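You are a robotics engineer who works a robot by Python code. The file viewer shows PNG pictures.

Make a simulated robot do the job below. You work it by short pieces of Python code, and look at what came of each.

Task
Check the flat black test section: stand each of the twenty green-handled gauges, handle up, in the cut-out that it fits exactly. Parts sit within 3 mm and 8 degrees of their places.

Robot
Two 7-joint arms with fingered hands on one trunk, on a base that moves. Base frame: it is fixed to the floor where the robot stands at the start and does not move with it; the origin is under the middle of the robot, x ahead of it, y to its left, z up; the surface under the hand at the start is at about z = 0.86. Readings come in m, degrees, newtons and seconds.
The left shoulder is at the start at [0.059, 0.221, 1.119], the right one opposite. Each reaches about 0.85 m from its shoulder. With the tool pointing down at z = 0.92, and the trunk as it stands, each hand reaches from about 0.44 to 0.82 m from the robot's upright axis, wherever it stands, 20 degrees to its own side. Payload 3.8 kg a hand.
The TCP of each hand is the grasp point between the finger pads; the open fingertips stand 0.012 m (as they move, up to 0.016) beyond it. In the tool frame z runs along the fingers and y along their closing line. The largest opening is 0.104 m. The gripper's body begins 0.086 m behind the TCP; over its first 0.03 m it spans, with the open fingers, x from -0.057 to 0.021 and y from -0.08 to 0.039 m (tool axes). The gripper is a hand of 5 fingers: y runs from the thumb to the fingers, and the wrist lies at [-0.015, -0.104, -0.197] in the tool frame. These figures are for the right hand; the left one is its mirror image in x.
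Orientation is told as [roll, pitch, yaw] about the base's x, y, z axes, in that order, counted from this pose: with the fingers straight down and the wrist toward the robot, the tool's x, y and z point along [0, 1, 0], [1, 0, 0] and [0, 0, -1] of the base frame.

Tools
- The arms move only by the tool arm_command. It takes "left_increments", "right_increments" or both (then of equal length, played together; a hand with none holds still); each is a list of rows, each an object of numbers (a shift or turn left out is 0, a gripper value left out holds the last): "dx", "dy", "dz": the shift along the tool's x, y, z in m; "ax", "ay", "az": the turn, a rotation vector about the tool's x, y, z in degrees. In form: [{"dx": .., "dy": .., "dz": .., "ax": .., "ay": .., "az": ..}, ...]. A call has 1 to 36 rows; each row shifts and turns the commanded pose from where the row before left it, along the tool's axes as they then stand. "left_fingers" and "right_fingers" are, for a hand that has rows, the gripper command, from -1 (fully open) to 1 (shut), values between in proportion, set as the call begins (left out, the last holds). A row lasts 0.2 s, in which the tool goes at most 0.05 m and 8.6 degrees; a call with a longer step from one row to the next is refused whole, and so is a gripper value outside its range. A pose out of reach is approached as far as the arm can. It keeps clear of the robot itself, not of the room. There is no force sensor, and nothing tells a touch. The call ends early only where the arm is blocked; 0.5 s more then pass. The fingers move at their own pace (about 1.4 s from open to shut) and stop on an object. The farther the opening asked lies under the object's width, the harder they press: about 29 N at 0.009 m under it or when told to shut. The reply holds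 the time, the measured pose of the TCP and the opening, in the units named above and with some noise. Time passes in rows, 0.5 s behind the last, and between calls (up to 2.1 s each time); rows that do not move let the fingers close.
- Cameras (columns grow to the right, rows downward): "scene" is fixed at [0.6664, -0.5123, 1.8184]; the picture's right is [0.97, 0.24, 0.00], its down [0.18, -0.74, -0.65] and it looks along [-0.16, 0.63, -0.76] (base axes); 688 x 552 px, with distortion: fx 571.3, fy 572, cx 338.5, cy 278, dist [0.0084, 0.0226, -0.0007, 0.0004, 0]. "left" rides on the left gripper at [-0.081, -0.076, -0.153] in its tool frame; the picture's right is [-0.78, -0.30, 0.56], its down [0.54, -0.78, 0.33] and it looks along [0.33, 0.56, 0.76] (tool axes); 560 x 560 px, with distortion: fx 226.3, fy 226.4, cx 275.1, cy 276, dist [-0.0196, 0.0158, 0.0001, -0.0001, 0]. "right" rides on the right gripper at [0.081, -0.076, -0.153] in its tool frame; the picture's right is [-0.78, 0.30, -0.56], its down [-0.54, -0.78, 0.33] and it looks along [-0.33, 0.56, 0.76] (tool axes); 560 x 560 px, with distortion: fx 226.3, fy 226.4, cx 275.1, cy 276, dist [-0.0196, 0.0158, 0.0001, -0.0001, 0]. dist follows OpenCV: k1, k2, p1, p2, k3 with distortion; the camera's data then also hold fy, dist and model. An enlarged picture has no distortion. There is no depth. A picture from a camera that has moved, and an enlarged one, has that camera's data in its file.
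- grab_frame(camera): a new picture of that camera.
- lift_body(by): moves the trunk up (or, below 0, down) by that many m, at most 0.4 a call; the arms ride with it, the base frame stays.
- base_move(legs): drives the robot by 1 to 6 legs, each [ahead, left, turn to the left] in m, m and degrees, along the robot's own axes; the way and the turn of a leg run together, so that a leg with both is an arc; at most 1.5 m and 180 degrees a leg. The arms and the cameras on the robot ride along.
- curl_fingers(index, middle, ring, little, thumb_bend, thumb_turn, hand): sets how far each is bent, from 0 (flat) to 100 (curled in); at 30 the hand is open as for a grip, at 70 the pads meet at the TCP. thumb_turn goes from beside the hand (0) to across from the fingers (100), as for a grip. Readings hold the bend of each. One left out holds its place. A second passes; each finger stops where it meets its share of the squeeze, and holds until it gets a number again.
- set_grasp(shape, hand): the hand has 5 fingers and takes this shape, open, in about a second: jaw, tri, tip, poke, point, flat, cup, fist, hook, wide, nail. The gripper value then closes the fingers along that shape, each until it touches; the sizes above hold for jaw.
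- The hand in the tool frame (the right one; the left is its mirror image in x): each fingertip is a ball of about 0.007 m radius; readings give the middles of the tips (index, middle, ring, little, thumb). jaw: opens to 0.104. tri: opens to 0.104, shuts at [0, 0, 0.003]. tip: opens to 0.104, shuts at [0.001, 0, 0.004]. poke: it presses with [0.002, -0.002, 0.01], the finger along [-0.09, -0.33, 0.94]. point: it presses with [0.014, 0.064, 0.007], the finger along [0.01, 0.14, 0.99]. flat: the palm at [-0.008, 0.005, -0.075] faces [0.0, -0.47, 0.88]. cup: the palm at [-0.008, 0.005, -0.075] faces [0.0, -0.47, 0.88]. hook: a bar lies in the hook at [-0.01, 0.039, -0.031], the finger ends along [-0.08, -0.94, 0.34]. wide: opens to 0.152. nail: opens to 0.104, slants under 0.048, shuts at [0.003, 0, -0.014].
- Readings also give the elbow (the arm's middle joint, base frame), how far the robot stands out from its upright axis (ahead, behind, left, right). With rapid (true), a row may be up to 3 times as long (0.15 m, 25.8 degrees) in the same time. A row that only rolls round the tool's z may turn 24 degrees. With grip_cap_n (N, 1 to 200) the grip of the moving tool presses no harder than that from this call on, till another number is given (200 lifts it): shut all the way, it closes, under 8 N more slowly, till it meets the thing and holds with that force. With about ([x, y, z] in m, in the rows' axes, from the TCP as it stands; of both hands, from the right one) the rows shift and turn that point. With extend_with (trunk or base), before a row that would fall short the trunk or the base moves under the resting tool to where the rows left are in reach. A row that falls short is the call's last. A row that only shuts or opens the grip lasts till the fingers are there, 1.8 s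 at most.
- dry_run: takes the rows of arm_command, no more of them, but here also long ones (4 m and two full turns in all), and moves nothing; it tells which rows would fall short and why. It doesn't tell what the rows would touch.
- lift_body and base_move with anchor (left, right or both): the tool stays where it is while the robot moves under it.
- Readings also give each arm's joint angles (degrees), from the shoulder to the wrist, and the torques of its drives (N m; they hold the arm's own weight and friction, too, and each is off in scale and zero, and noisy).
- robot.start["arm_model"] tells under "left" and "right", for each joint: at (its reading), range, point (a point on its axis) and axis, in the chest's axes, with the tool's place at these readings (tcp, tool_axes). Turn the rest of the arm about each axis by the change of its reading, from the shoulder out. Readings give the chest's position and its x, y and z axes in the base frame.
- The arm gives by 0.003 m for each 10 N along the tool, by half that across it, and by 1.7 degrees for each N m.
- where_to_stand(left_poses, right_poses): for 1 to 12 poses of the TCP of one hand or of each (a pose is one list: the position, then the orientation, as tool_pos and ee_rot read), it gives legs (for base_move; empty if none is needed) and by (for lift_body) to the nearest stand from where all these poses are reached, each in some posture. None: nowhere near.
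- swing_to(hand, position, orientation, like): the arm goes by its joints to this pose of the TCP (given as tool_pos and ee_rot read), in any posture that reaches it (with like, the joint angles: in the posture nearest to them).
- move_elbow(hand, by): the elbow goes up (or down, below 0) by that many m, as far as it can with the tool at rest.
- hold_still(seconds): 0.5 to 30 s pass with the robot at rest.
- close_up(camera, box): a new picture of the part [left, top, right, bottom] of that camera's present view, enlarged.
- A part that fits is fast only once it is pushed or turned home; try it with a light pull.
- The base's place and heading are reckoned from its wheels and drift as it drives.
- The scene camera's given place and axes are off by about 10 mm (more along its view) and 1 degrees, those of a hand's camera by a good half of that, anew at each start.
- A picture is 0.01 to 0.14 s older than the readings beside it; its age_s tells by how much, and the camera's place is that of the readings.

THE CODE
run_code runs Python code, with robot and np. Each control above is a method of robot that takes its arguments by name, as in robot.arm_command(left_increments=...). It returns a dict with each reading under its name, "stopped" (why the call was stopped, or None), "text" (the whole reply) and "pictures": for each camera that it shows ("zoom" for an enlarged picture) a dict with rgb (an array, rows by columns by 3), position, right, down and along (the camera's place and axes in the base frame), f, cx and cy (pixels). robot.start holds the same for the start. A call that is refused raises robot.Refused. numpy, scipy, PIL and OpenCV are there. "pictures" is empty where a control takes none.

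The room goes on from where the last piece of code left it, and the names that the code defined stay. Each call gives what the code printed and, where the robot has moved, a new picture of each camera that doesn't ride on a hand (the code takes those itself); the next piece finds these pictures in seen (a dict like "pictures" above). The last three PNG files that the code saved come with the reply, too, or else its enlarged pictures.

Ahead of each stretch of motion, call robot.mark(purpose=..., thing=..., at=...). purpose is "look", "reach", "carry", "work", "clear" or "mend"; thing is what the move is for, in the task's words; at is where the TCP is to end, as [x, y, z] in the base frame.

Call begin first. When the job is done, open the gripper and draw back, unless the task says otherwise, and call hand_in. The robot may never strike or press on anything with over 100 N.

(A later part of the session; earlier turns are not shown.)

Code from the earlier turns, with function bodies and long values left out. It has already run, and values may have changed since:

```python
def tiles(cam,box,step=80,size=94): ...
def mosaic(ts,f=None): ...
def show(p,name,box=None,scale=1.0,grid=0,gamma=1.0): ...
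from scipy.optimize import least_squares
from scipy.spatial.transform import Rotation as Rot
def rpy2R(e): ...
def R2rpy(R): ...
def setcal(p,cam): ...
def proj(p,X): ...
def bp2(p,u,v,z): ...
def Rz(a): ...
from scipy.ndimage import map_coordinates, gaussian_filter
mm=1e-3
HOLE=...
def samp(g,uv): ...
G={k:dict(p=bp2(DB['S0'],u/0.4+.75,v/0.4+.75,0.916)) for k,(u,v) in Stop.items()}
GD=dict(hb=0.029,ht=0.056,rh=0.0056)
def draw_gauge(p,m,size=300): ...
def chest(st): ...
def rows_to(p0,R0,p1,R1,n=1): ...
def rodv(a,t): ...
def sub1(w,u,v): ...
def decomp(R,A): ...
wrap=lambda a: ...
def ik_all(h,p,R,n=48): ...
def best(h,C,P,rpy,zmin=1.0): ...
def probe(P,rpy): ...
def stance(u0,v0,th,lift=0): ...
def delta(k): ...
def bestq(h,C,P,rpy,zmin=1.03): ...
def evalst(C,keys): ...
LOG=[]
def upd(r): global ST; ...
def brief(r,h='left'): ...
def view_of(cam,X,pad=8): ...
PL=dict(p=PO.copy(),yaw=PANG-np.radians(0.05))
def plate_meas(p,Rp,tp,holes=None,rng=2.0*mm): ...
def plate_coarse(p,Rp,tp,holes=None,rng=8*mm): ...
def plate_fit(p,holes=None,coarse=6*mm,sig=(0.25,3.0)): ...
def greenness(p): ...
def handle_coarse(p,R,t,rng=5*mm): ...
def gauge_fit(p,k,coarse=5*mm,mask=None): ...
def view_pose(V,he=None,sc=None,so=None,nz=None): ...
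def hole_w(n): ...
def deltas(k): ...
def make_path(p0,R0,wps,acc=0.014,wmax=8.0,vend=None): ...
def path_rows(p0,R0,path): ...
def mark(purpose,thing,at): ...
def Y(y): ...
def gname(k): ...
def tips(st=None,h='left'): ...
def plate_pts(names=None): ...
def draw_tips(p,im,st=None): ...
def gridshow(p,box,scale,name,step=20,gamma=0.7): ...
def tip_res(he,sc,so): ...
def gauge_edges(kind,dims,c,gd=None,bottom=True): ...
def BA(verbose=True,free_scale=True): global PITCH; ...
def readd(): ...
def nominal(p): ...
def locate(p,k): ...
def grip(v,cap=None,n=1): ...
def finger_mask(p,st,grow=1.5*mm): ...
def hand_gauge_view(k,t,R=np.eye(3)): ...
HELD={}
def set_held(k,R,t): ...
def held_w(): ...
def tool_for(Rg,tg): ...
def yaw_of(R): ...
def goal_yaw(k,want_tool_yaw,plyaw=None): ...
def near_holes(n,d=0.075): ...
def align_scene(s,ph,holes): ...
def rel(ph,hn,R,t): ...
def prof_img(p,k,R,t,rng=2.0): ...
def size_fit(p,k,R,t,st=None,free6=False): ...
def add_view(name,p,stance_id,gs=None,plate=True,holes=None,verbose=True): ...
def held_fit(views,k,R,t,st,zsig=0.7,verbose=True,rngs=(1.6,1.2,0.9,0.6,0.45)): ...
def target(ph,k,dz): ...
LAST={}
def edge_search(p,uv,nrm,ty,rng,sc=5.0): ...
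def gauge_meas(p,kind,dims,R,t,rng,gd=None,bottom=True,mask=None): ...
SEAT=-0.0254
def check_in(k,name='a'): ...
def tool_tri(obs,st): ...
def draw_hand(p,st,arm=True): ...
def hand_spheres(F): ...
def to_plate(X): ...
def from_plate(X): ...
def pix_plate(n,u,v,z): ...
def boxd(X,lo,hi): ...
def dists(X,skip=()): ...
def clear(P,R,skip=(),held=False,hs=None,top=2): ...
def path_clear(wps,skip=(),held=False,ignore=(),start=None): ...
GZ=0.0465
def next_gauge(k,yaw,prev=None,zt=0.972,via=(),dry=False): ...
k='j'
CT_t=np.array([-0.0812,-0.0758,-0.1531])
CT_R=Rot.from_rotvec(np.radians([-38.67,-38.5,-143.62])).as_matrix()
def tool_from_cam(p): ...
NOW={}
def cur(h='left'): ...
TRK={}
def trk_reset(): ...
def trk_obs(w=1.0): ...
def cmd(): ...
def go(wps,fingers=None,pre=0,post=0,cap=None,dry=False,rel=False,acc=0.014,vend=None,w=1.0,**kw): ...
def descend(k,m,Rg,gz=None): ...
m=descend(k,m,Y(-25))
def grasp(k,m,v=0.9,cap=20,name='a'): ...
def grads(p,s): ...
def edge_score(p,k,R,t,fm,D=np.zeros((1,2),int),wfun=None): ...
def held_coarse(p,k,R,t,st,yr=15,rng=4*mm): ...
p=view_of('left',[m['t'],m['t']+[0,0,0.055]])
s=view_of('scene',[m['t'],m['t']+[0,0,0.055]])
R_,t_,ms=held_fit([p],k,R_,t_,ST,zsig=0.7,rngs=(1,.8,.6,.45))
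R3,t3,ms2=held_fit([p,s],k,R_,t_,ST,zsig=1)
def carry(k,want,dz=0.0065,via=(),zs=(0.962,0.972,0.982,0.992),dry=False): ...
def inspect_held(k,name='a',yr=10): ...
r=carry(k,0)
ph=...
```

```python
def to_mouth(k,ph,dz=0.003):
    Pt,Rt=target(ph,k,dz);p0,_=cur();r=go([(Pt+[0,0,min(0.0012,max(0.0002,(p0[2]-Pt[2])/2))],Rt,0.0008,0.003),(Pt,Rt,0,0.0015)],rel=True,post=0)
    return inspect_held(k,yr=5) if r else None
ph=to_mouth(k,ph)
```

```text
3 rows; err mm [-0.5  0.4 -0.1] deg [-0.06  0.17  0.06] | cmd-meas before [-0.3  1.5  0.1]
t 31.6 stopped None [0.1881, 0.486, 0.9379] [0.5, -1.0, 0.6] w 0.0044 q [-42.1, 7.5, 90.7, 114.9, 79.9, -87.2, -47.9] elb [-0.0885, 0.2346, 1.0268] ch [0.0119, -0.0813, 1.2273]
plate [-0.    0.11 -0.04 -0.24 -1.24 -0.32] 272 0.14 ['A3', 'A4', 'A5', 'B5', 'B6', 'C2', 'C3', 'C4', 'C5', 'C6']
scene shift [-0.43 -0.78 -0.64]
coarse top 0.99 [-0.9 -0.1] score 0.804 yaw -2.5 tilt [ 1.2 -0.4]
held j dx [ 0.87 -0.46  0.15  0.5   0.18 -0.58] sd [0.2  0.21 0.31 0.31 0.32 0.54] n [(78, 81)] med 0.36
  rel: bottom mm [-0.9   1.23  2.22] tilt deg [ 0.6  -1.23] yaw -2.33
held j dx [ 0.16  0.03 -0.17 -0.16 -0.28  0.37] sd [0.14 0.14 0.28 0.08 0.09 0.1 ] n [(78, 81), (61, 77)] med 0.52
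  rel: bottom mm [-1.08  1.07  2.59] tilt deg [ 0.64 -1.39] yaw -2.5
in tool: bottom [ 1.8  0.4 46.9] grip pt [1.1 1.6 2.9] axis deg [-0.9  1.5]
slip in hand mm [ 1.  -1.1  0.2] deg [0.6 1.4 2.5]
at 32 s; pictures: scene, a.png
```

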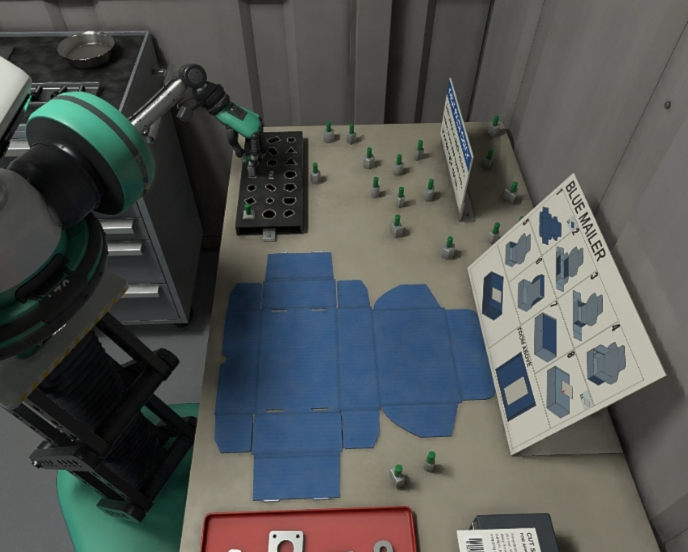

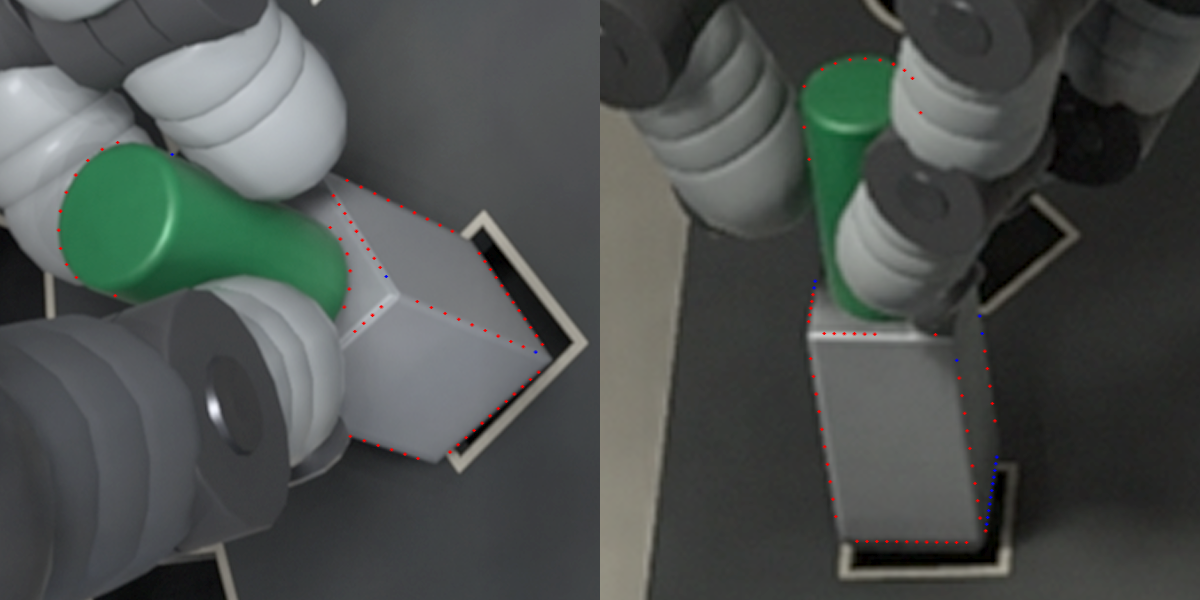

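```python
for L in LOG[-12:]: print(L['t'],L['left_width'],[L['left_fingertips'][i] for i in(0,1,4)],L['left_bend'])
print(ST['text'])
```

```text
12.2 0.0333 [[-0.0093, 0.0242, 0.0039], [0.0088, 0.0239, 0.0039], [0.0, -0.0249, 0.003]] [57.0, 57.0, 95.0, 96.0, 58.0, 100.0]
13.9 0.0049 [[-0.0087, 0.0123, 0.004], [0.0091, 0.0043, 0.0037], [-0.0005, -0.009, 0.002]] [66.0, 71.0, 96.0, 97.0, 67.0, 100.0]
16.3 0.002 [[-0.0086, 0.0106, 0.0039], [0.0089, 0.001, 0.0029], [0.0004, -0.0069, 0.0023]] [67.0, 72.0, 100.0, 100.0, 69.0, 100.0]
17.3 0.0 [[-0.0094, 0.0108, 0.0042], [0.0089, 0.001, 0.0029], [0.0001, -0.0071, 0.0016]] [66.0, 72.0, 100.0, 100.0, 70.0, 100.0]
18.4 0.0 [[-0.0094, 0.0108, 0.0042], [0.0089, 0.001, 0.0029], [0.0001, -0.0071, 0.0016]] [66.0, 72.0, 100.0, 100.0, 70.0, 100.0]
20.3 0.0007 [[-0.0094, 0.0108, 0.0042], [0.0089, 0.001, 0.0029], [0.0001, -0.0071, 0.0016]] [66.0, 72.0, 100.0, 100.0, 70.0, 100.0]
22.0 0.0257 [[-0.0086, 0.0194, 0.0038], [0.0094, 0.0191, 0.0043], [0.0001, -0.0205, 0.0023]] [61.0, 60.0, 95.0, 97.0, 60.0, 100.0]
24.8 0.0258 [[-0.0086, 0.0194, 0.0038], [0.0094, 0.0191, 0.0043], [0.0001, -0.0205, 0.0023]] [61.0, 60.0, 95.0, 96.0, 60.0, 100.0]
25.9 0.0258 [[-0.0086, 0.0194, 0.0038], [0.0094, 0.0191, 0.0043], [0.0001, -0.0205, 0.0023]] [61.0, 60.0, 95.0, 96.0, 60.0, 100.0]
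27.4 0.0073 [[-0.0091, 0.0082, 0.003], [0.0095, 0.0104, 0.0027], [-0.0007, -0.0079, 0.0019]] [70.0, 68.0, 98.0, 99.0, 67.0, 100.0]
30.5 0.0043 [[-0.0084, 0.0081, 0.0039], [0.009, 0.0105, 0.004], [0.0001, -0.0102, 0.0029]] [69.0, 68.0, 99.0, 100.0, 68.0, 100.0]
31.6 0.0044 [[-0.0078, 0.0076, 0.0043], [0.009, 0.0105, 0.004], [0.0, -0.0113, 0.0027]] [68.0, 68.0, 97.0, 98.0, 68.0, 100.0]
t: 31.6
left_tool_pos: [0.1881, 0.486, 0.9379]
left_ee_rot: [0.5, -1.0, 0.6]
left_width: 0.0044
left_shape: tri
left_bend: [68.0, 68.0, 97.0, 98.0, 68.0, 100.0]
left_fingertips: [[-0.0078, 0.0076, 0.0043], [0.009, 0.0105, 0.004], [0.0254, -0.0068, -0.0596], [0.0355, -0.0084, -0.0653], [0.0, -0.0113, 0.0027]]
left_joint angles: [-42.1, 7.5, 90.7, 114.9, 79.9, -87.2, -47.9]
left_joint torques: [-5.5, 5.89, 6.24, 5.17, 0.57, 0.43, 0.09]
left_elbow: [-0.0885, 0.2346, 1.0268]
right_tool_pos: [0.3517, -0.6375, 1.2704]
right_ee_rot: [15.1, -5.1, -47.5]
right_width: 0.1039
right_shape: jaw
right_bend: [30.0, 30.0, 30.0, 30.0, 30.0, 97.0]
right_fingertips: [[0.0057, 0.0584, 0.0034], [-0.0108, 0.0591, 0.0041], [-0.0282, 0.0592, 0.0002], [-0.0435, 0.0573, -0.0188], [0.0005, -0.0581, 0.0017]]
right_joint angles: [39.1, 104.4, -5.9, 105.8, -91.8, 76.5, -127.7]
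right_joint torques: [5.3, 9.53, 7.34, -1.5, -0.56, -0.94, 0.04]
right_elbow: [-0.0729, -0.582, 1.3019]
left joints allow a turn about the tool's z of: [100.0, -120.0]
trunk travel left (down, up): [-0.299, 0.157]
robot x, y, heading: [0.0254, -0.088, -12.4]
stands out: [0.503, 0.359, 0.658, 0.571]
chest position: [0.0119, -0.0813, 1.2273]
chest axes: [[0.9741, -0.2162, -0.066], [0.2167, 0.9762, 0.0], [0.0644, -0.0143, 0.9978]]
at 32 s; pictures: none, as the robot has not moved
```

```python
def insert(k,ph,stop=None):
    z0=LAST['d'][2];Pa,Rt=target(ph,k,min(z0-0.0001,0.0028));Pb,_=target(ph,k,-0.003);Pc,_=target(ph,k,SEAT-0.0008 if stop is None else stop)
    r=go([(Pa,Rt,0.0003,0.0012),(Pb,Rt,0,0.003),(Pc,Rt,0,0.008)],acc=0.006,rel=True,w=0.3)
    if r is None: return
    print([ST['left_fingertips'][i] for i in(0,1,4)],ST['left_bend']);return seat_check(k)
def seat_check(k,name='a'):
    pp,ss=check_in(k,name);hn=G[k]['hole'];gr=greenness(pp);Rk,tk=held_w()
    # height of the handle top over the plate, from the hand camera, with the gauge taken to stand on the cut-out's axis
    X=np.vstack([plate_pts([hn])]);ph=plate_fit(pp,None,coarse=2*mm,sig=(0.1,1.0));c=hole_w(hn) if ph is None else ph['R']@np.r_[HOLE[hn]['c'],0]+ph['t'];best=(-1,)
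    for z in np.arange(-0.030,0.006,0.00025):
        t=c+[0,0,z];P,T,ty,vis=gauge_edges('circ',[0.01],pp['t']-t);sel=(ty==4)&vis;uv=proj(pp,P[sel]+t);cc=proj(pp,t+[0,0,GD['ht']])[0];sc=(samp(gr,uv+(cc-uv)*0.12)-samp(gr,uv-(cc-uv)*0.12)).mean()
        if sc>best[0]: best=(sc,z)
    print('depth by handle top: %.1f mm (seat %.1f) score %.2f'%(best[1]/mm,SEAT/mm,best[0]),'| by arm %.1f'%((tk[2]-c[2])/mm),'plate seen' if ph else 'map only');return best[1]
z=insert(k,ph)
```

```text
8 rows; err mm [0.5 0.5 2.6] deg [-0.15 -0.05 -0.15] | cmd-meas before [0.2 0.8 0.1]
t 33.5 stopped None [0.1881, 0.4862, 0.9114] [-1.1, -1.6, 3.0] w 0.0049 q [-40.3, 5.8, 88.3, 112.7, 78.0, -84.6, -48.6] elb [-0.0818, 0.2276, 1.0194] ch [0.0119, -0.0815, 1.2273]
[[-0.009, 0.0098, 0.0036], [0.009, 0.0105, 0.004], [0.001, -0.0122, 0.0038]] [69.0, 68.0, 96.0, 97.0, 69.0, 100.0]
depth by handle top: -23.7 mm (seat -25.4) score 0.98 | by arm -24.6 plate seen
at 34 s; pictures: scene, a.png
```

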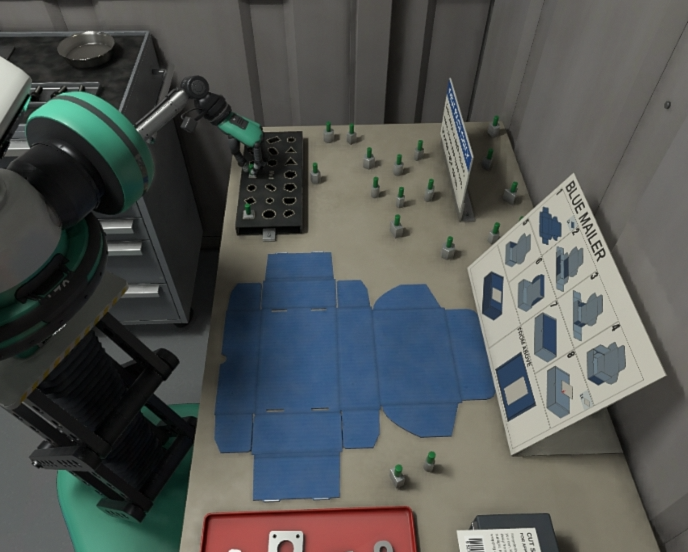

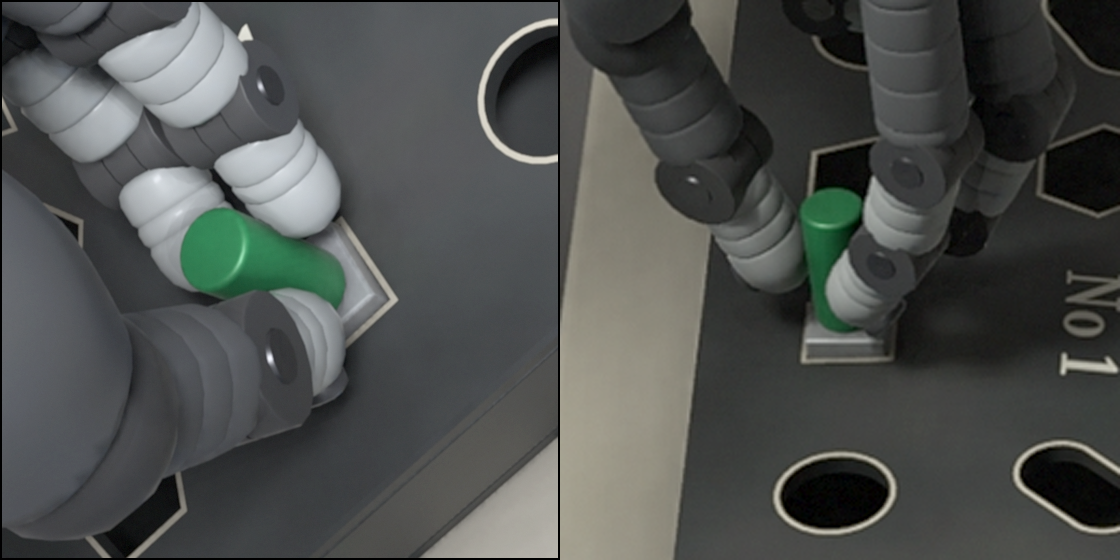

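```python
def placed(k): G[k].update(p=hole_w(G[k]['hole'])+[0,0,SEAT],yaw=HOLE[G[k]['hole']]['ang']+PL['yaw'],placed=True)
def hover_look(k):
    p=view_of('left',[G[k]['p'],G[k]['p']+[0,0,0.055]]);m=locate(p,k);LAST['hov']=draw_gauge(m['view'],m,400);return m
def seated_report(name='b'):
    s=setcal(mosaic(tiles('scene',[225,112,340,250])),'scene');ms=plate_fit(s,None,coarse=3*mm,sig=(0.02,3));gr=greenness(s);out={}
    for k_,g in G.items():
        if not g.get('placed'): continue
        c=ms['R']@np.r_[HOLE[g['hole']]['c'],0]+ms['t'];best=(-1,)
        for z in np.arange(-0.030,0.006,0.0001):
            t=c+[0,0,z];P,T,ty,vis=gauge_edges('circ',[0.01],s['t']-t);sel=(ty==4)&vis;uv=proj(s,P[sel]+t);cc=proj(s,t+[0,0,GD['ht']])[0];sc=(samp(gr,uv+(cc-uv)*0.15)-samp(gr,uv-(cc-uv)*0.15)).mean()
            if sc>best[0]: best=(sc,z)
        out[k_+':'+g['hole']]=(round(float(best[1]/mm),1),round(float(best[0]),2))
    print('seated depths',out);show(s,name,scale=1.3,gamma=0.8);return s
placed('j');PINCH=np.array([0.0003,0.0018]);k='g';YAW=-15
r=next_gauge(k,YAW,'j')
if r:
    m=hover_look(k);seated_report();m=descend(k,m,Y(YAW));show(np.hstack([LAST['hov'],draw_gauge(m['view'],m,400)]),'a')
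```

```text
clearance [('plate', 10.9), ('g', 18.9), ('h', 40.7)] at grasp [('h', 22.1), ('table', 36.1)]
t 34.8 stopped None [0.1883, 0.4864, 0.9108] [-1.1, -1.6, 3.0] w 0.0262 q [-40.3, 5.7, 88.3, 112.6, 77.9, -84.6, -48.7] elb [-0.0818, 0.2276, 1.0194] ch [0.0119, -0.0813, 1.2273]
  tips [[-0.0085, 0.0195, 0.004], [0.0089, 0.0185, 0.0042], [0.0, -0.0209, 0.0022]] [61.0, 61.0, 95.0, 96.0, 59.0, 100.0]
13 rows; err mm [-1.9 -0.2  3.5] deg [-0.3  -0.15  0.21] | cmd-meas before [ 0.2 -0.3 -1.2]
t 37.8 stopped None [0.4888, 0.5205, 0.9431] [-0.1, -0.1, -14.8] w 0.0261 q [-23.0, 58.6, 51.9, 73.5, 82.3, -72.7, -44.0] elb [0.1135, 0.3901, 1.0975] ch [0.0121, -0.0812, 1.2268]
g seen at [0.4913 0.5189 0.8608] map diff [-0.9 -1.2  0. ] yaw 0.0 map 0.0 frac 0.93 rms 0.40 in tool [-0.3  2.8 37.5]
seated depths {'j:C4': (-23.2, 0.76), 'k:C7': (-23.1, 0.86)}
4 rows; err mm [ 0.6 -0.9 -2.6] deg [ 0.29  0.06 -0.34] | cmd-meas before [ 1.6  0.3 -3. ]
t 39.2 stopped None [0.4912, 0.5179, 0.9046] [0.3, 0.2, -15.4] w 0.0261 q [-20.7, 56.8, 46.6, 71.2, 81.9, -68.6, -47.2] elb [0.1151, 0.3848, 1.0855] ch [0.0121, -0.0813, 1.2268]
g seen at [0.4908 0.5195 0.8608] map diff [-1.5 -0.7  0. ] yaw 0.0 map 0.0 frac 0.91 rms 0.60 in tool [ 1.4  0.3 -2.6]
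at 39 s; pictures: scene, b.png, a.png
```

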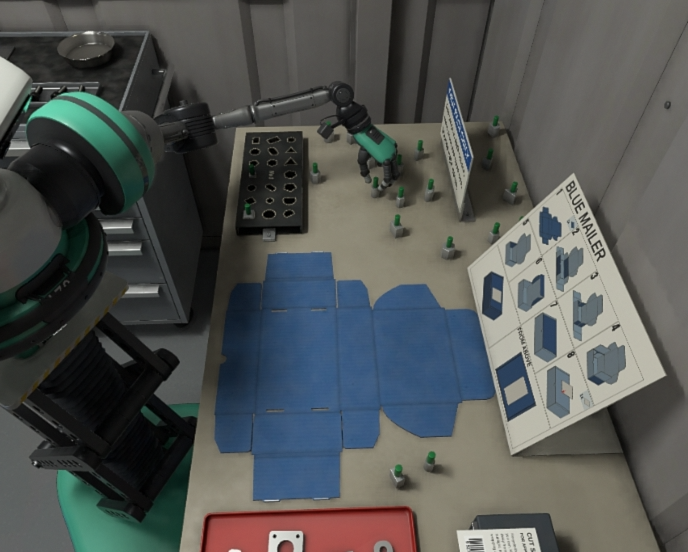

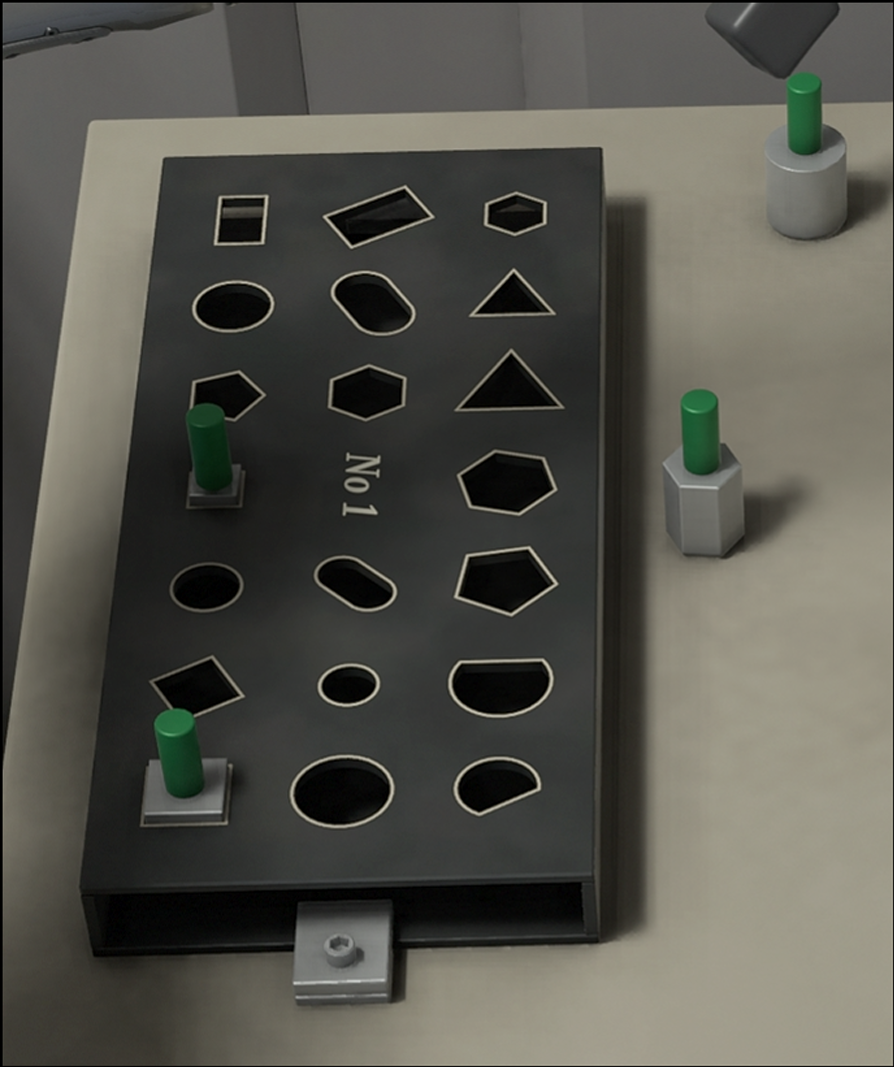

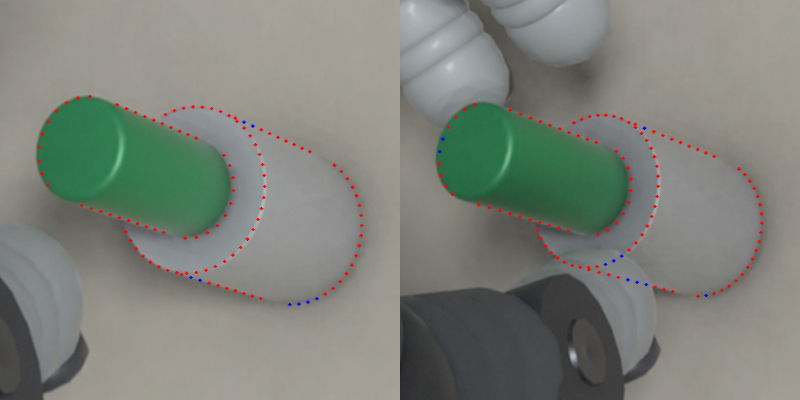

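```python
SEAT=-0.024
def cam_pose():
    if NOW.get('id')!=len(LOG): NOW.clear();NOW.update(id=len(LOG),pose=tool_from_cam(robot.grab_frame(camera='left')['pictures']['left']))
    return NOW['pose'][0].copy(),NOW['pose'][1].copy()
def trk_obs(w=1.0): TRK['obs']+=[(TRK['t'].copy(),TRK['R'].copy(),*cam_pose(),w),(TRK['t'].copy(),TRK['R'].copy(),np.array(ST['left_tool_pos']),rpy2R(ST['left_ee_rot']),w)];TRK['obs']=TRK['obs'][-40:];NOW.pop('fused',None)
def cmd():
    p,R=cam_pose();R0=R@TRK['R'].T;t0=p-R0@TRK['t']
    def T(x): return t0+x[3:]*mm,Rot.from_rotvec(np.radians(x[:3])).as_matrix()@R0
    def f(x):
        t,R=T(x);return np.concatenate([np.r_[(t+R@a-c)/mm,np.degrees(Rot.from_matrix(R@b@d.T).as_rotvec())/0.2]*w for a,b,c,d,w in TRK['obs']])
    t,R=T(least_squares(f,np.zeros(6),loss='soft_l1').x);return t+R@TRK['t'],R@TRK['R']
def cur(h='left'):
    a=cam_pose()
    if 'fused' not in NOW:
        c=cmd();b=(np.array(ST['left_tool_pos']),rpy2R(ST['left_ee_rot']))
        NOW['fused']=(0.3*a[0]+0.3*b[0]+0.4*c[0],Rot.from_matrix([a[1],b[1],c[1]]).mean([0.4,0.4,0.2]).as_matrix())
    return NOW['fused'][0].copy(),NOW['fused'][1].copy()
_view_of=view_of
def view_of(cam,X,pad=8):
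    p=_view_of(cam,X,pad)
    if cam=='left':
        t,R=cur();Rn=R@CT_R;p.update(position=t+R@CT_t,right=Rn[:,0],down=Rn[:,1],along=Rn[:,2]);setcal(p,cam)
    return p
VG=0.96
def grasp(k,m,v=None,cap=20,name='a'):
    grip(v or VG,cap);p=view_of('left',[m['t'],m['t']+[0,0,0.055]])
    R_,t_=held_coarse(p,k,Rz(m['yaw']),m['t'],ST,yr=12.5,rng=3*mm)
    R_,t_,ms=held_fit([p],k,R_,t_,ST,zsig=0.5,rngs=(1,.8,.6,.45));set_held(k,R_,t_);print('moved by',((t_-m['t'])/mm).round(1),'yaw',round(np.degrees(yaw_of(R_)-m['yaw']),1));show(draw_gauge(p,ms[0],400),name)
    # the first squeeze eases off on the way: expect half the tilt
    gp=HELD['t']+HELD['R']@[0,0,0.044];ax=np.cross(HELD['R'][:,2],[0,0,-1.]);HELD['R']=Rot.from_rotvec(0.5*ax).as_matrix()@HELD['R'];HELD['t']=gp-HELD['R']@[0,0,0.044]
    return np.degrees(np.linalg.norm(ax))
p=view_of('left',[G[k]['p'],G[k]['p']+[0,0,0.055]]);m=locate(p,k)
tl=grasp(k,m,name='b')
if tl<8:
    r=carry(k,-20)
    if r: print([ST['left_fingertips'][i] for i in(0,1,4)],ST['left_bend']);ph=inspect_held(k)
```

```text
g seen at [0.4913 0.5197 0.8608] map diff [-0.9 -0.5  0. ] yaw 0.0 map 0.0 frac 0.91 rms 0.67 in tool [ 1.3  0.2 -2.7]
t 40.9 stopped None [0.4912, 0.518, 0.9046] [0.3, 0.1, -15.3] w 0.0063 q [-20.8, 56.8, 46.7, 71.2, 81.9, -68.6, -47.2] elb [0.1151, 0.3848, 1.0855] ch [0.0122, -0.0813, 1.2268]
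  tips [[-0.0095, 0.0079, 0.0033], [0.0093, 0.0079, 0.0047], [-0.0008, -0.01, 0.002]] [70.0, 70.0, 98.0, 99.0, 67.0, 100.0]
coarse top 0.97 [ 2.3 -0.8] score 0.757 yaw 0 tilt [ 2.8 -0.4]
held g dx [ 0.85 -0.69 -0.   -0.71 -0.57  0.18] sd [0.15 0.23 0.01 0.29 0.16 0.44] n [(60, 65)] med 0.57
in tool: bottom [ 0.6 -0.  43.5] grip pt [ 0.3  1.7 -0.4] axis deg [-0.4  2.2]
moved by [-0.4 -0.3  0.2] yaw 0.0
tool at hole [0.201  0.4441 0.9392] [ -0.2  -1.1 -20. ] seated clearance [('plate', 7.6), ('j', 22.0), ('table', 37.6)]
height 0.962 clearance [('plate', 4.9), ('h', 19.6), ('j', 26.3)]
15 rows; err mm [0.7 1.3 0.1] deg [ 0.11 -0.08 -0.05] | cmd-meas before [ 0.2  0.5 -0.1]
t 44.0 stopped None [0.2025, 0.4462, 0.939] [0.0, -1.1, -20.0] w 0.0045 q [-44.5, 10.2, 87.1, 115.2, 88.4, -93.4, -60.4] elb [-0.088, 0.2505, 1.0388] ch [0.0122, -0.0813, 1.2266]
[[-0.0085, 0.0068, 0.0042], [0.0097, 0.0073, 0.0041], [0.0002, -0.0105, 0.0031]] [70.0, 70.0, 100.0, 100.0, 67.0, 100.0]
plate [ 0.05 -0.14  0.06  0.4  -1.54 -0.03] 281 0.16 ['A6', 'A7', 'B3', 'B6', 'B7', 'C3', 'C4', 'C5', 'C6', 'C7']
scene shift [ 0.17 -0.84 -0.95]
coarse top 0.98 [0.8 0.7] score 0.859 yaw 0 tilt [ 2.2 -0.2]
held g dx [ 0.05 -0.37  0.   -1.26 -0.4   1.17] sd [0.13 0.25 0.01 0.39 0.16 0.54] n [(66, 70)] med 0.57
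  rel: bottom mm [-1.95  3.43  7.93] tilt deg [ 1.95 -0.23] yaw 0.0
held g dx [-0.09  0.34  0.    0.53  0.2  -0.63] sd [0.12 0.16 0.01 0.09 0.06 0.1 ] n [(65, 69), (46, 50)] med 0.42
  rel: bottom mm [-1.69  3.56  7.3 ] tilt deg [ 2.28 -0.14] yaw -0.0
in tool: bottom [ 0.3 -1.2 42.9] grip pt [ 0.7  1.2 -1. ] axis deg [0.5 3.2]
slip in hand mm [-0.2 -2.1 -0.6] deg [ 2.1 -0.7 -0. ]
at 44 s; pictures: scene, b.png, a.png
```

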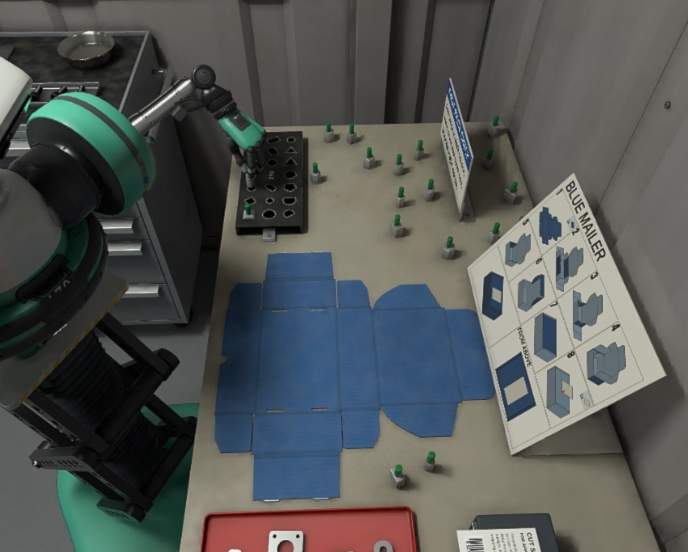

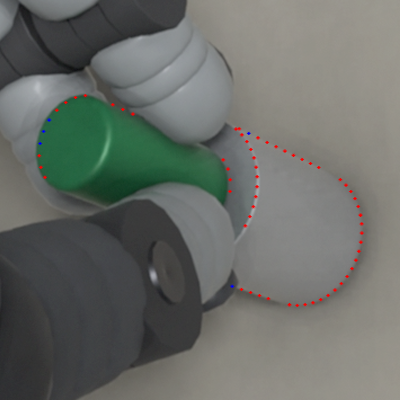

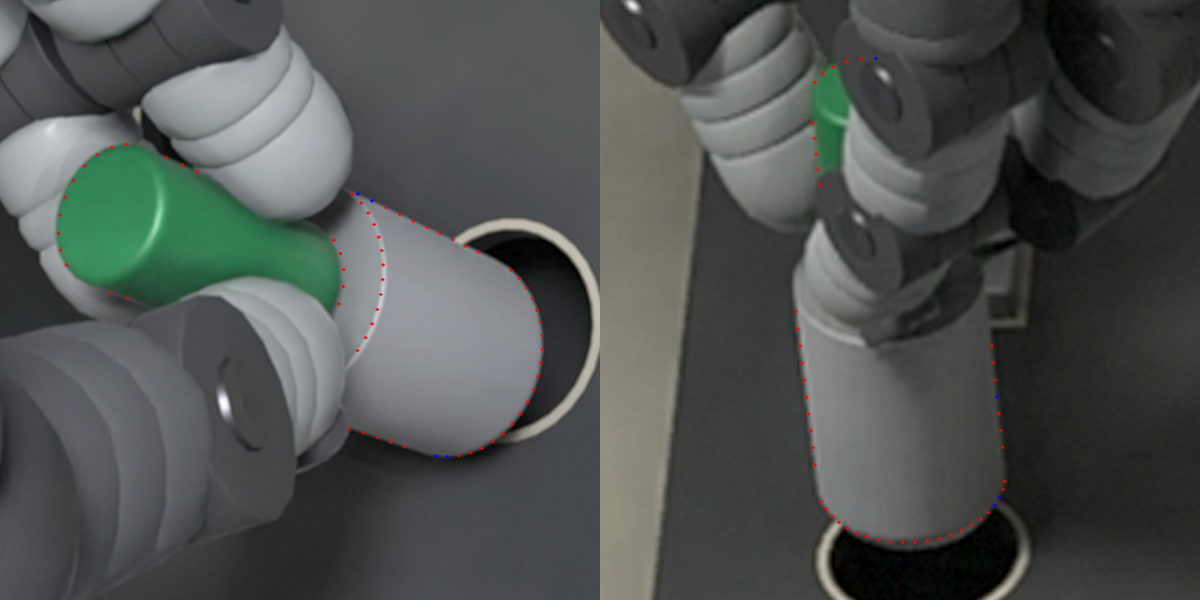

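```python
PLV=[LAST['p']]
ph=to_mouth(k,ph);print([ST['left_fingertips'][i] for i in(0,1,4)],ST['left_bend']);PLV.append(LAST['p'])
```

```text
3 rows; err mm [-0.7 -0.7  0.1] deg [ 0.09  0.3  -0.08] | cmd-meas before [-0.5 -0.9 -0.1]
t 45.1 stopped None [0.2009, 0.4415, 0.9354] [0.5, -2.8, -20.2] w 0.004 q [-43.7, 8.3, 87.1, 115.7, 88.9, -92.6, -62.1] elb [-0.0873, 0.2401, 1.0335] ch [0.0121, -0.0813, 1.2266]
plate [ 0.02 -0.18 -0.04  0.43 -1.5   0.45] 281 0.2 ['A5', 'A6', 'A7', 'B3', 'B6', 'B7', 'C3', 'C4', 'C5', 'C6', 'C7']
scene shift [-0.03 -0.54 -0.54]
coarse top 0.98 [0.4 0.3] score 0.845 yaw 0 tilt [1.2 0.5]
held g dx [ 0.36 -0.47 -0.   -0.81 -0.55  0.69] sd [0.16 0.27 0.01 0.43 0.18 0.56] n [(63, 68)] med 0.79
  rel: bottom mm [-1.71 -1.2   3.35] tilt deg [0.92 0.14] yaw -0.0
held g dx [-0.09  0.42 -0.    0.63  0.21 -0.64] sd [0.13 0.17 0.01 0.1  0.07 0.11] n [(63, 68), (38, 46)] med 0.68
  rel: bottom mm [-1.4  -1.05  2.71] tilt deg [1.34 0.23] yaw -0.0
in tool: bottom [-0.2 -1.7 42.8] grip pt [ 0.7  1.4 -1. ] axis deg [1.1 3.9]
slip in hand mm [-0.5 -0.4 -0.1] deg [ 0.7 -0.6 -0. ]
[[-0.0085, 0.0068, 0.0042], [0.0097, 0.0073, 0.0041], [0.0009, -0.0103, 0.0035]] [70.0, 70.0, 100.0, 100.0, 67.0, 100.0]
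at 45 s; pictures: scene, a.png
```

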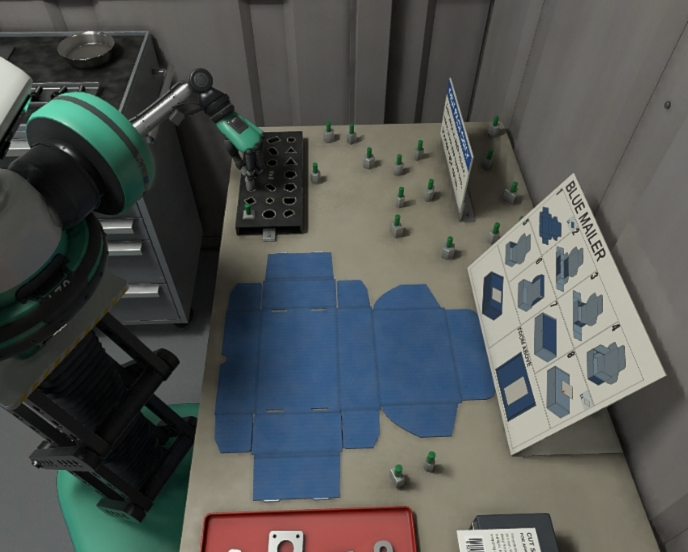

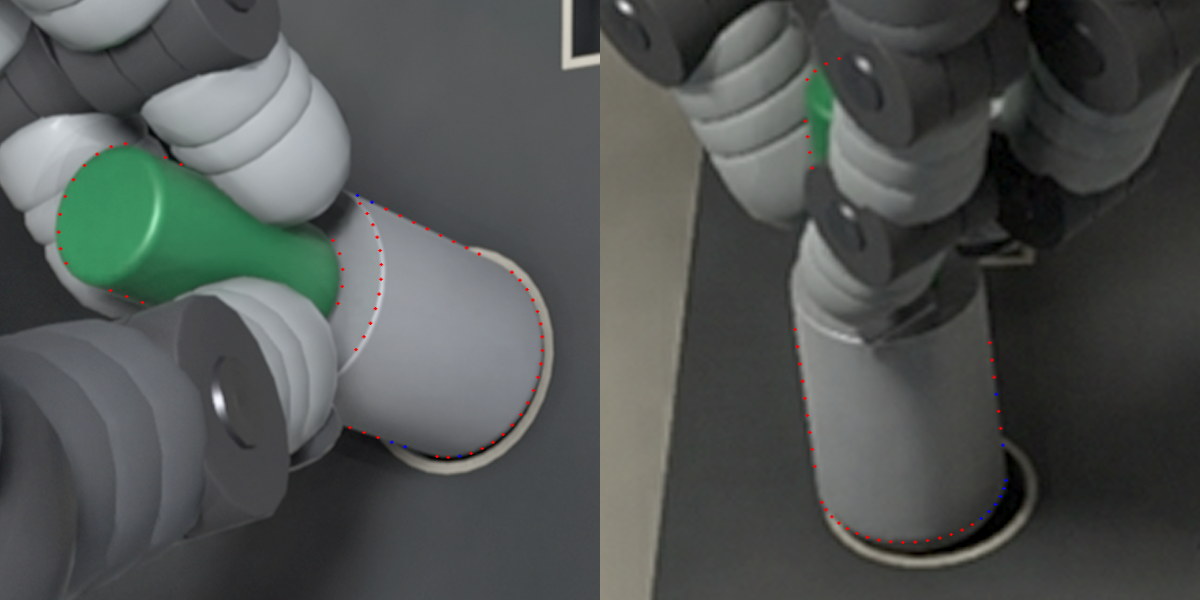

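```python
def insert(k,ph,stop=None):
    z0=LAST['d'][2];Pa,Rt=target(ph,k,min(z0-0.0001,0.0028));Pb,_=target(ph,k,-0.003);Pc,_=target(ph,k,SEAT-0.001 if stop is None else stop)
    r=go([(Pa,Rt,0.0002,0.001),(Pb,Rt,0,0.0025),(Pc,Rt,0,0.008)],acc=0.006,rel=True,w=0.3)
    if r is None: return
    print([ST['left_fingertips'][i] for i in(0,1,4)],ST['left_bend']);return seat_check(k)
z=insert(k,ph)
```

```text
7 rows; err mm [0.4 0.4 0.2] deg [-0.08 -0.16  0.07] | cmd-meas before [ 0.1 -0.1 -0.1]
t 47.0 stopped None [0.2023, 0.4426, 0.9084] [1.2, -4.1, -20.1] w 0.0047 q [-42.0, 6.3, 84.6, 113.6, 87.1, -90.3, -66.3] elb [-0.0887, 0.2279, 1.0214] ch [0.0122, -0.0813, 1.2266]
[[-0.0092, 0.0065, 0.0029], [0.0075, 0.0068, 0.0039], [0.0014, -0.0112, 0.0026]] [70.0, 70.0, 100.0, 100.0, 67.0, 100.0]
depth by handle top: -24.0 mm (seat -24.0) score 0.98 | by arm -24.2 plate seen
at 47 s; pictures: scene, a.png
```

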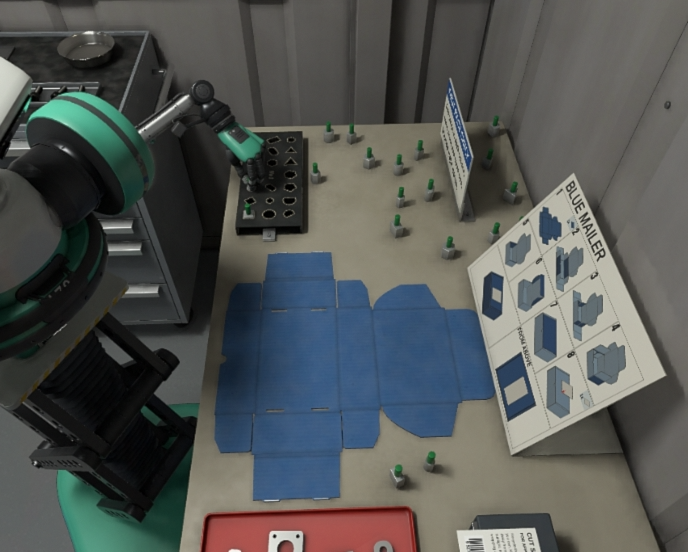

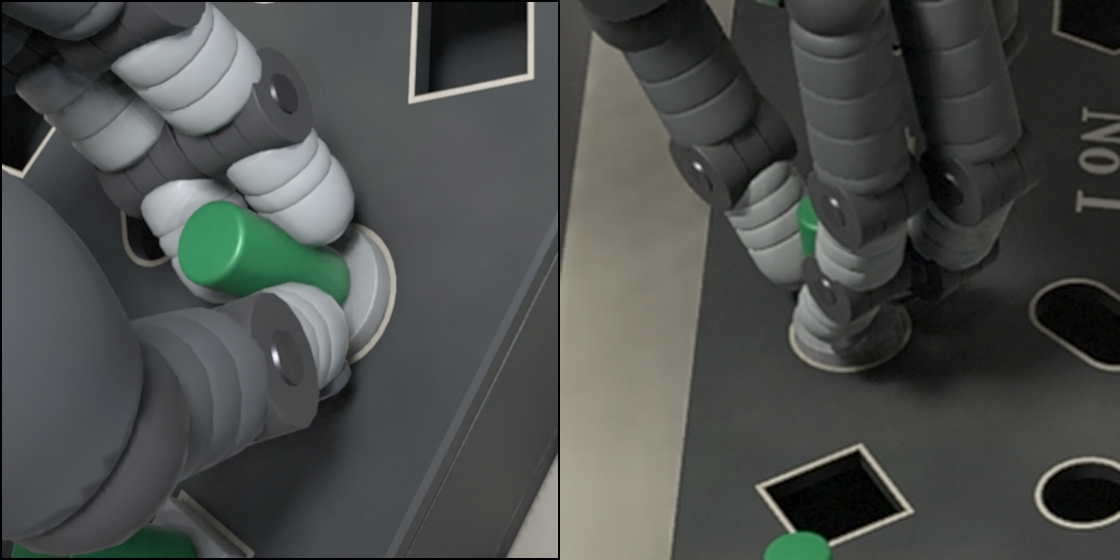

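```python
placed('g')
for i,q in enumerate(PLV): add_view('P%d'%i,q,1,'')
BA()
def plan(k,ys=np.arange(-80,91,10),top=4,pref=None):
    C=chest(ST);out=[];hn=G[k]['hole'];hp=hole_w(hn);y0=R2rpy(cur()[1])[2];cache={}
    for y in ys:
        Pg=G[k]['p']+[0,0,GZ];a=bestq('left',C,Pg,[0,0,y],1.0)
        if a<8: continue
        c1=clear(Pg,Y(y),skip=(k,),top=1)[0]
        if c1[1]<5: continue
        for d in deltas(k):
            y2=round(y+d);Ph=hp+[0,0,SEAT+GZ]
            if y2 not in cache: cache[y2]=(bestq('left',C,Ph+[0,0,0.02],(Rot.from_matrix(Rz(np.radians(y2))@Rot.from_euler('y',-3,degrees=True).as_matrix()).as_euler('xyz',degrees=True)),1.0),[c for c in clear(Ph,Y(y2),skip=(k,),top=2) if c[0]!='plate'][0])
            b,c2=cache[y2]
            if b<8 or c2[1]<4: continue
            out.append((min(a,28)+min(b,25)+min(c1[1],12)+min(c2[1],10)-0.08*abs(d)-0.04*abs(y-y0)-0.03*abs(y2+5),int(y),y2,round(a),round(b),c1,c2))
    out.sort(key=lambda x:-x[0]);res=[]
    for o in out[:top]:
        pc,Rc_=cmd();Pg=G[k]['p']+[0,0,GZ];R2t=Y(o[2])@Rot.from_euler('x',-4,degrees=True).as_matrix()
        seq=[(pc+[0,0,0.06],Rc_,1),(Pg+[0,0,0.06],Y(o[1]),8),(Pg,Y(o[1]),2),(Pg+[0,0,0.06],Y(o[1]),2),(hp+[0,0,0.075],R2t,10),(hp+[0,0,SEAT+GZ],R2t,3)];rows=[]
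        for P,R,n in seq: rows+=rows_to(pc,Rc_,P,R,n);pc,Rc_=P,R
        t=robot.dry_run(left_increments=rows)['text'].split('\n')[0];print(k,hn,'score %.0f'%o[0],o[1:],t[:150])
        if 'every row' in t: res.append(o[1:3])
    return res
print(R2rpy(Y(0)@Rot.from_euler('x',-4,degrees=True).as_matrix()))
for kk in 'bdas': plan(kk)
```

```text
P0 plate [ 0.05 -0.14  0.06  0.4  -1.54 -0.03] 281 0.16 0.99
P1 plate [ 0.02 -0.18 -0.04  0.43 -1.5   0.45] 281 0.21 0.99
he [ 7.8   6.14  5.12  5.63  3.46 -4.03] +- [0.84 0.69 1.02 0.24 0.31 0.45]
sc [-19.33  -6.13  -1.51  -4.21   6.95   1.83] +- [0.18 0.75 0.92 1.06 0.36 1.11]
pl [234.34 499.91 889.51 279.16] +- [0.33 0.33 0.36 1.17]
s [-1.38] +- [0.84]
zt [861.14] +- [0.38]
pitch 0.046100298939108 {'hb': 28.01, 'ht': 53.31, 'rh': 5.94} rms 0.45381913319860484 {0: array([-0.1, -0.4, -0.6])} 4
tips [ 2.  -1.8 -0.8  0.  -1.1  1.6  0.8 -0.5 -0.3  1.4  0.1  0.1 -1.7 -0.7]
  nz L0 [ 1.08 -2.16 -0.01 -0.   -0.   -0.32]
  nz L1 [ 0.12 -1.83  0.74 -0.4   0.6   0.46]
  nz L2 [-0.15  2.01  0.01 -0.28 -0.47 -0.08]
  nz L3 [-0.17 -0.05  0.03  0.05 -0.81 -0.25]
  nz L5 [ 0.29 -1.   -0.56  0.88 -0.73 -0.03]
  nz P0 [-0.31  1.21 -0.87 -0.33  0.69  0.32]
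  nz P1 [ 0.04  1.9   0.78 -0.17  0.6  -0.17]
[ 0. -4.  0.]
b C6 score 59 (70, -24, 53, 21, ('a', 34.7), ('k', 9.9)) every row is in reach
b C6 score 57 (60, -34, 50, 23, ('a', 32.9), ('k', 5.4)) every row is in reach
b C6 score 55 (90, 176, 54, 22, ('a', 29.6), ('g', 20.9)) every row is in reach
b C6 score 55 (80, -14, 54, 17, ('a', 32.4), ('k', 13.3)) every row is in reach
d C2 score 74 (0, 0, 28, 28, ('c', 32.9), ('table', 40.5)) every row is in reach
d C2 score 73 (10, 10, 41, 31, ('c', 34.5), ('table', 40.5)) every row is in reach
d C2 score 73 (10, 0, 41, 28, ('c', 34.5), ('table', 40.5)) every row is in reach
d C2 score 73 (20, 20, 49, 31, ('e', 34.9), ('table', 40.5)) every row is in reach
a B7 score 63 (10, -30, 39, 18, ('b', 16.0), ('k', 16.9)) every row is in reach
a B7 score 60 (10, -20, 39, 14, ('b', 16.0), ('k', 13.7)) every row is in reach
a B7 score 59 (20, -20, 40, 14, ('b', 15.7), ('k', 13.7)) every row is in reach
a B7 score 57 (10, -10, 39, 10, ('b', 16.0), ('k', 9.6)) every row is in reach
s C1 score 71 (30, 7, 29, 27, ('t', 11.9), ('table', 40.5)) left hand would fall short: row 3, 4, 5, 6, 7, 8, 9, 10, 11, 12, 13, 14, 15, 16, 17, 18, 19 (row 3: joint 4 at its end (1 is at the shoulder); short b
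s C1 score 71 (20, -3, 34, 26, ('t', 11.2), ('table', 40.5)) left hand would fall short: row 3, 4, 5, 6, 7, 8, 9, 10, 11, 12, 13, 14, 15, 16, 17, 18, 19 (row 3: joint 4 at its end (1 is at the shoulder); short b
s C1 score 68 (10, -13, 38, 22, ('t', 12.8), ('table', 40.5)) left hand would fall short: row 3, 4, 5, 6, 7, 8, 9, 10, 11, 12, 13, 14, 15, 18, 19 (row 3: joint 4 at its end (1 is at the shoulder); short by 0.019 
s C1 score 65 (40, 17, 23, 28, ('t', 14.6), ('table', 40.5)) left hand would fall short: row 3, 4, 5, 6, 7, 8, 9, 10, 11, 12, 13, 14, 15, 16, 17, 18, 19, 20 (row 3: joint 4 at its end (1 is at the shoulder); sho
at 47 s; pictures: scene
```

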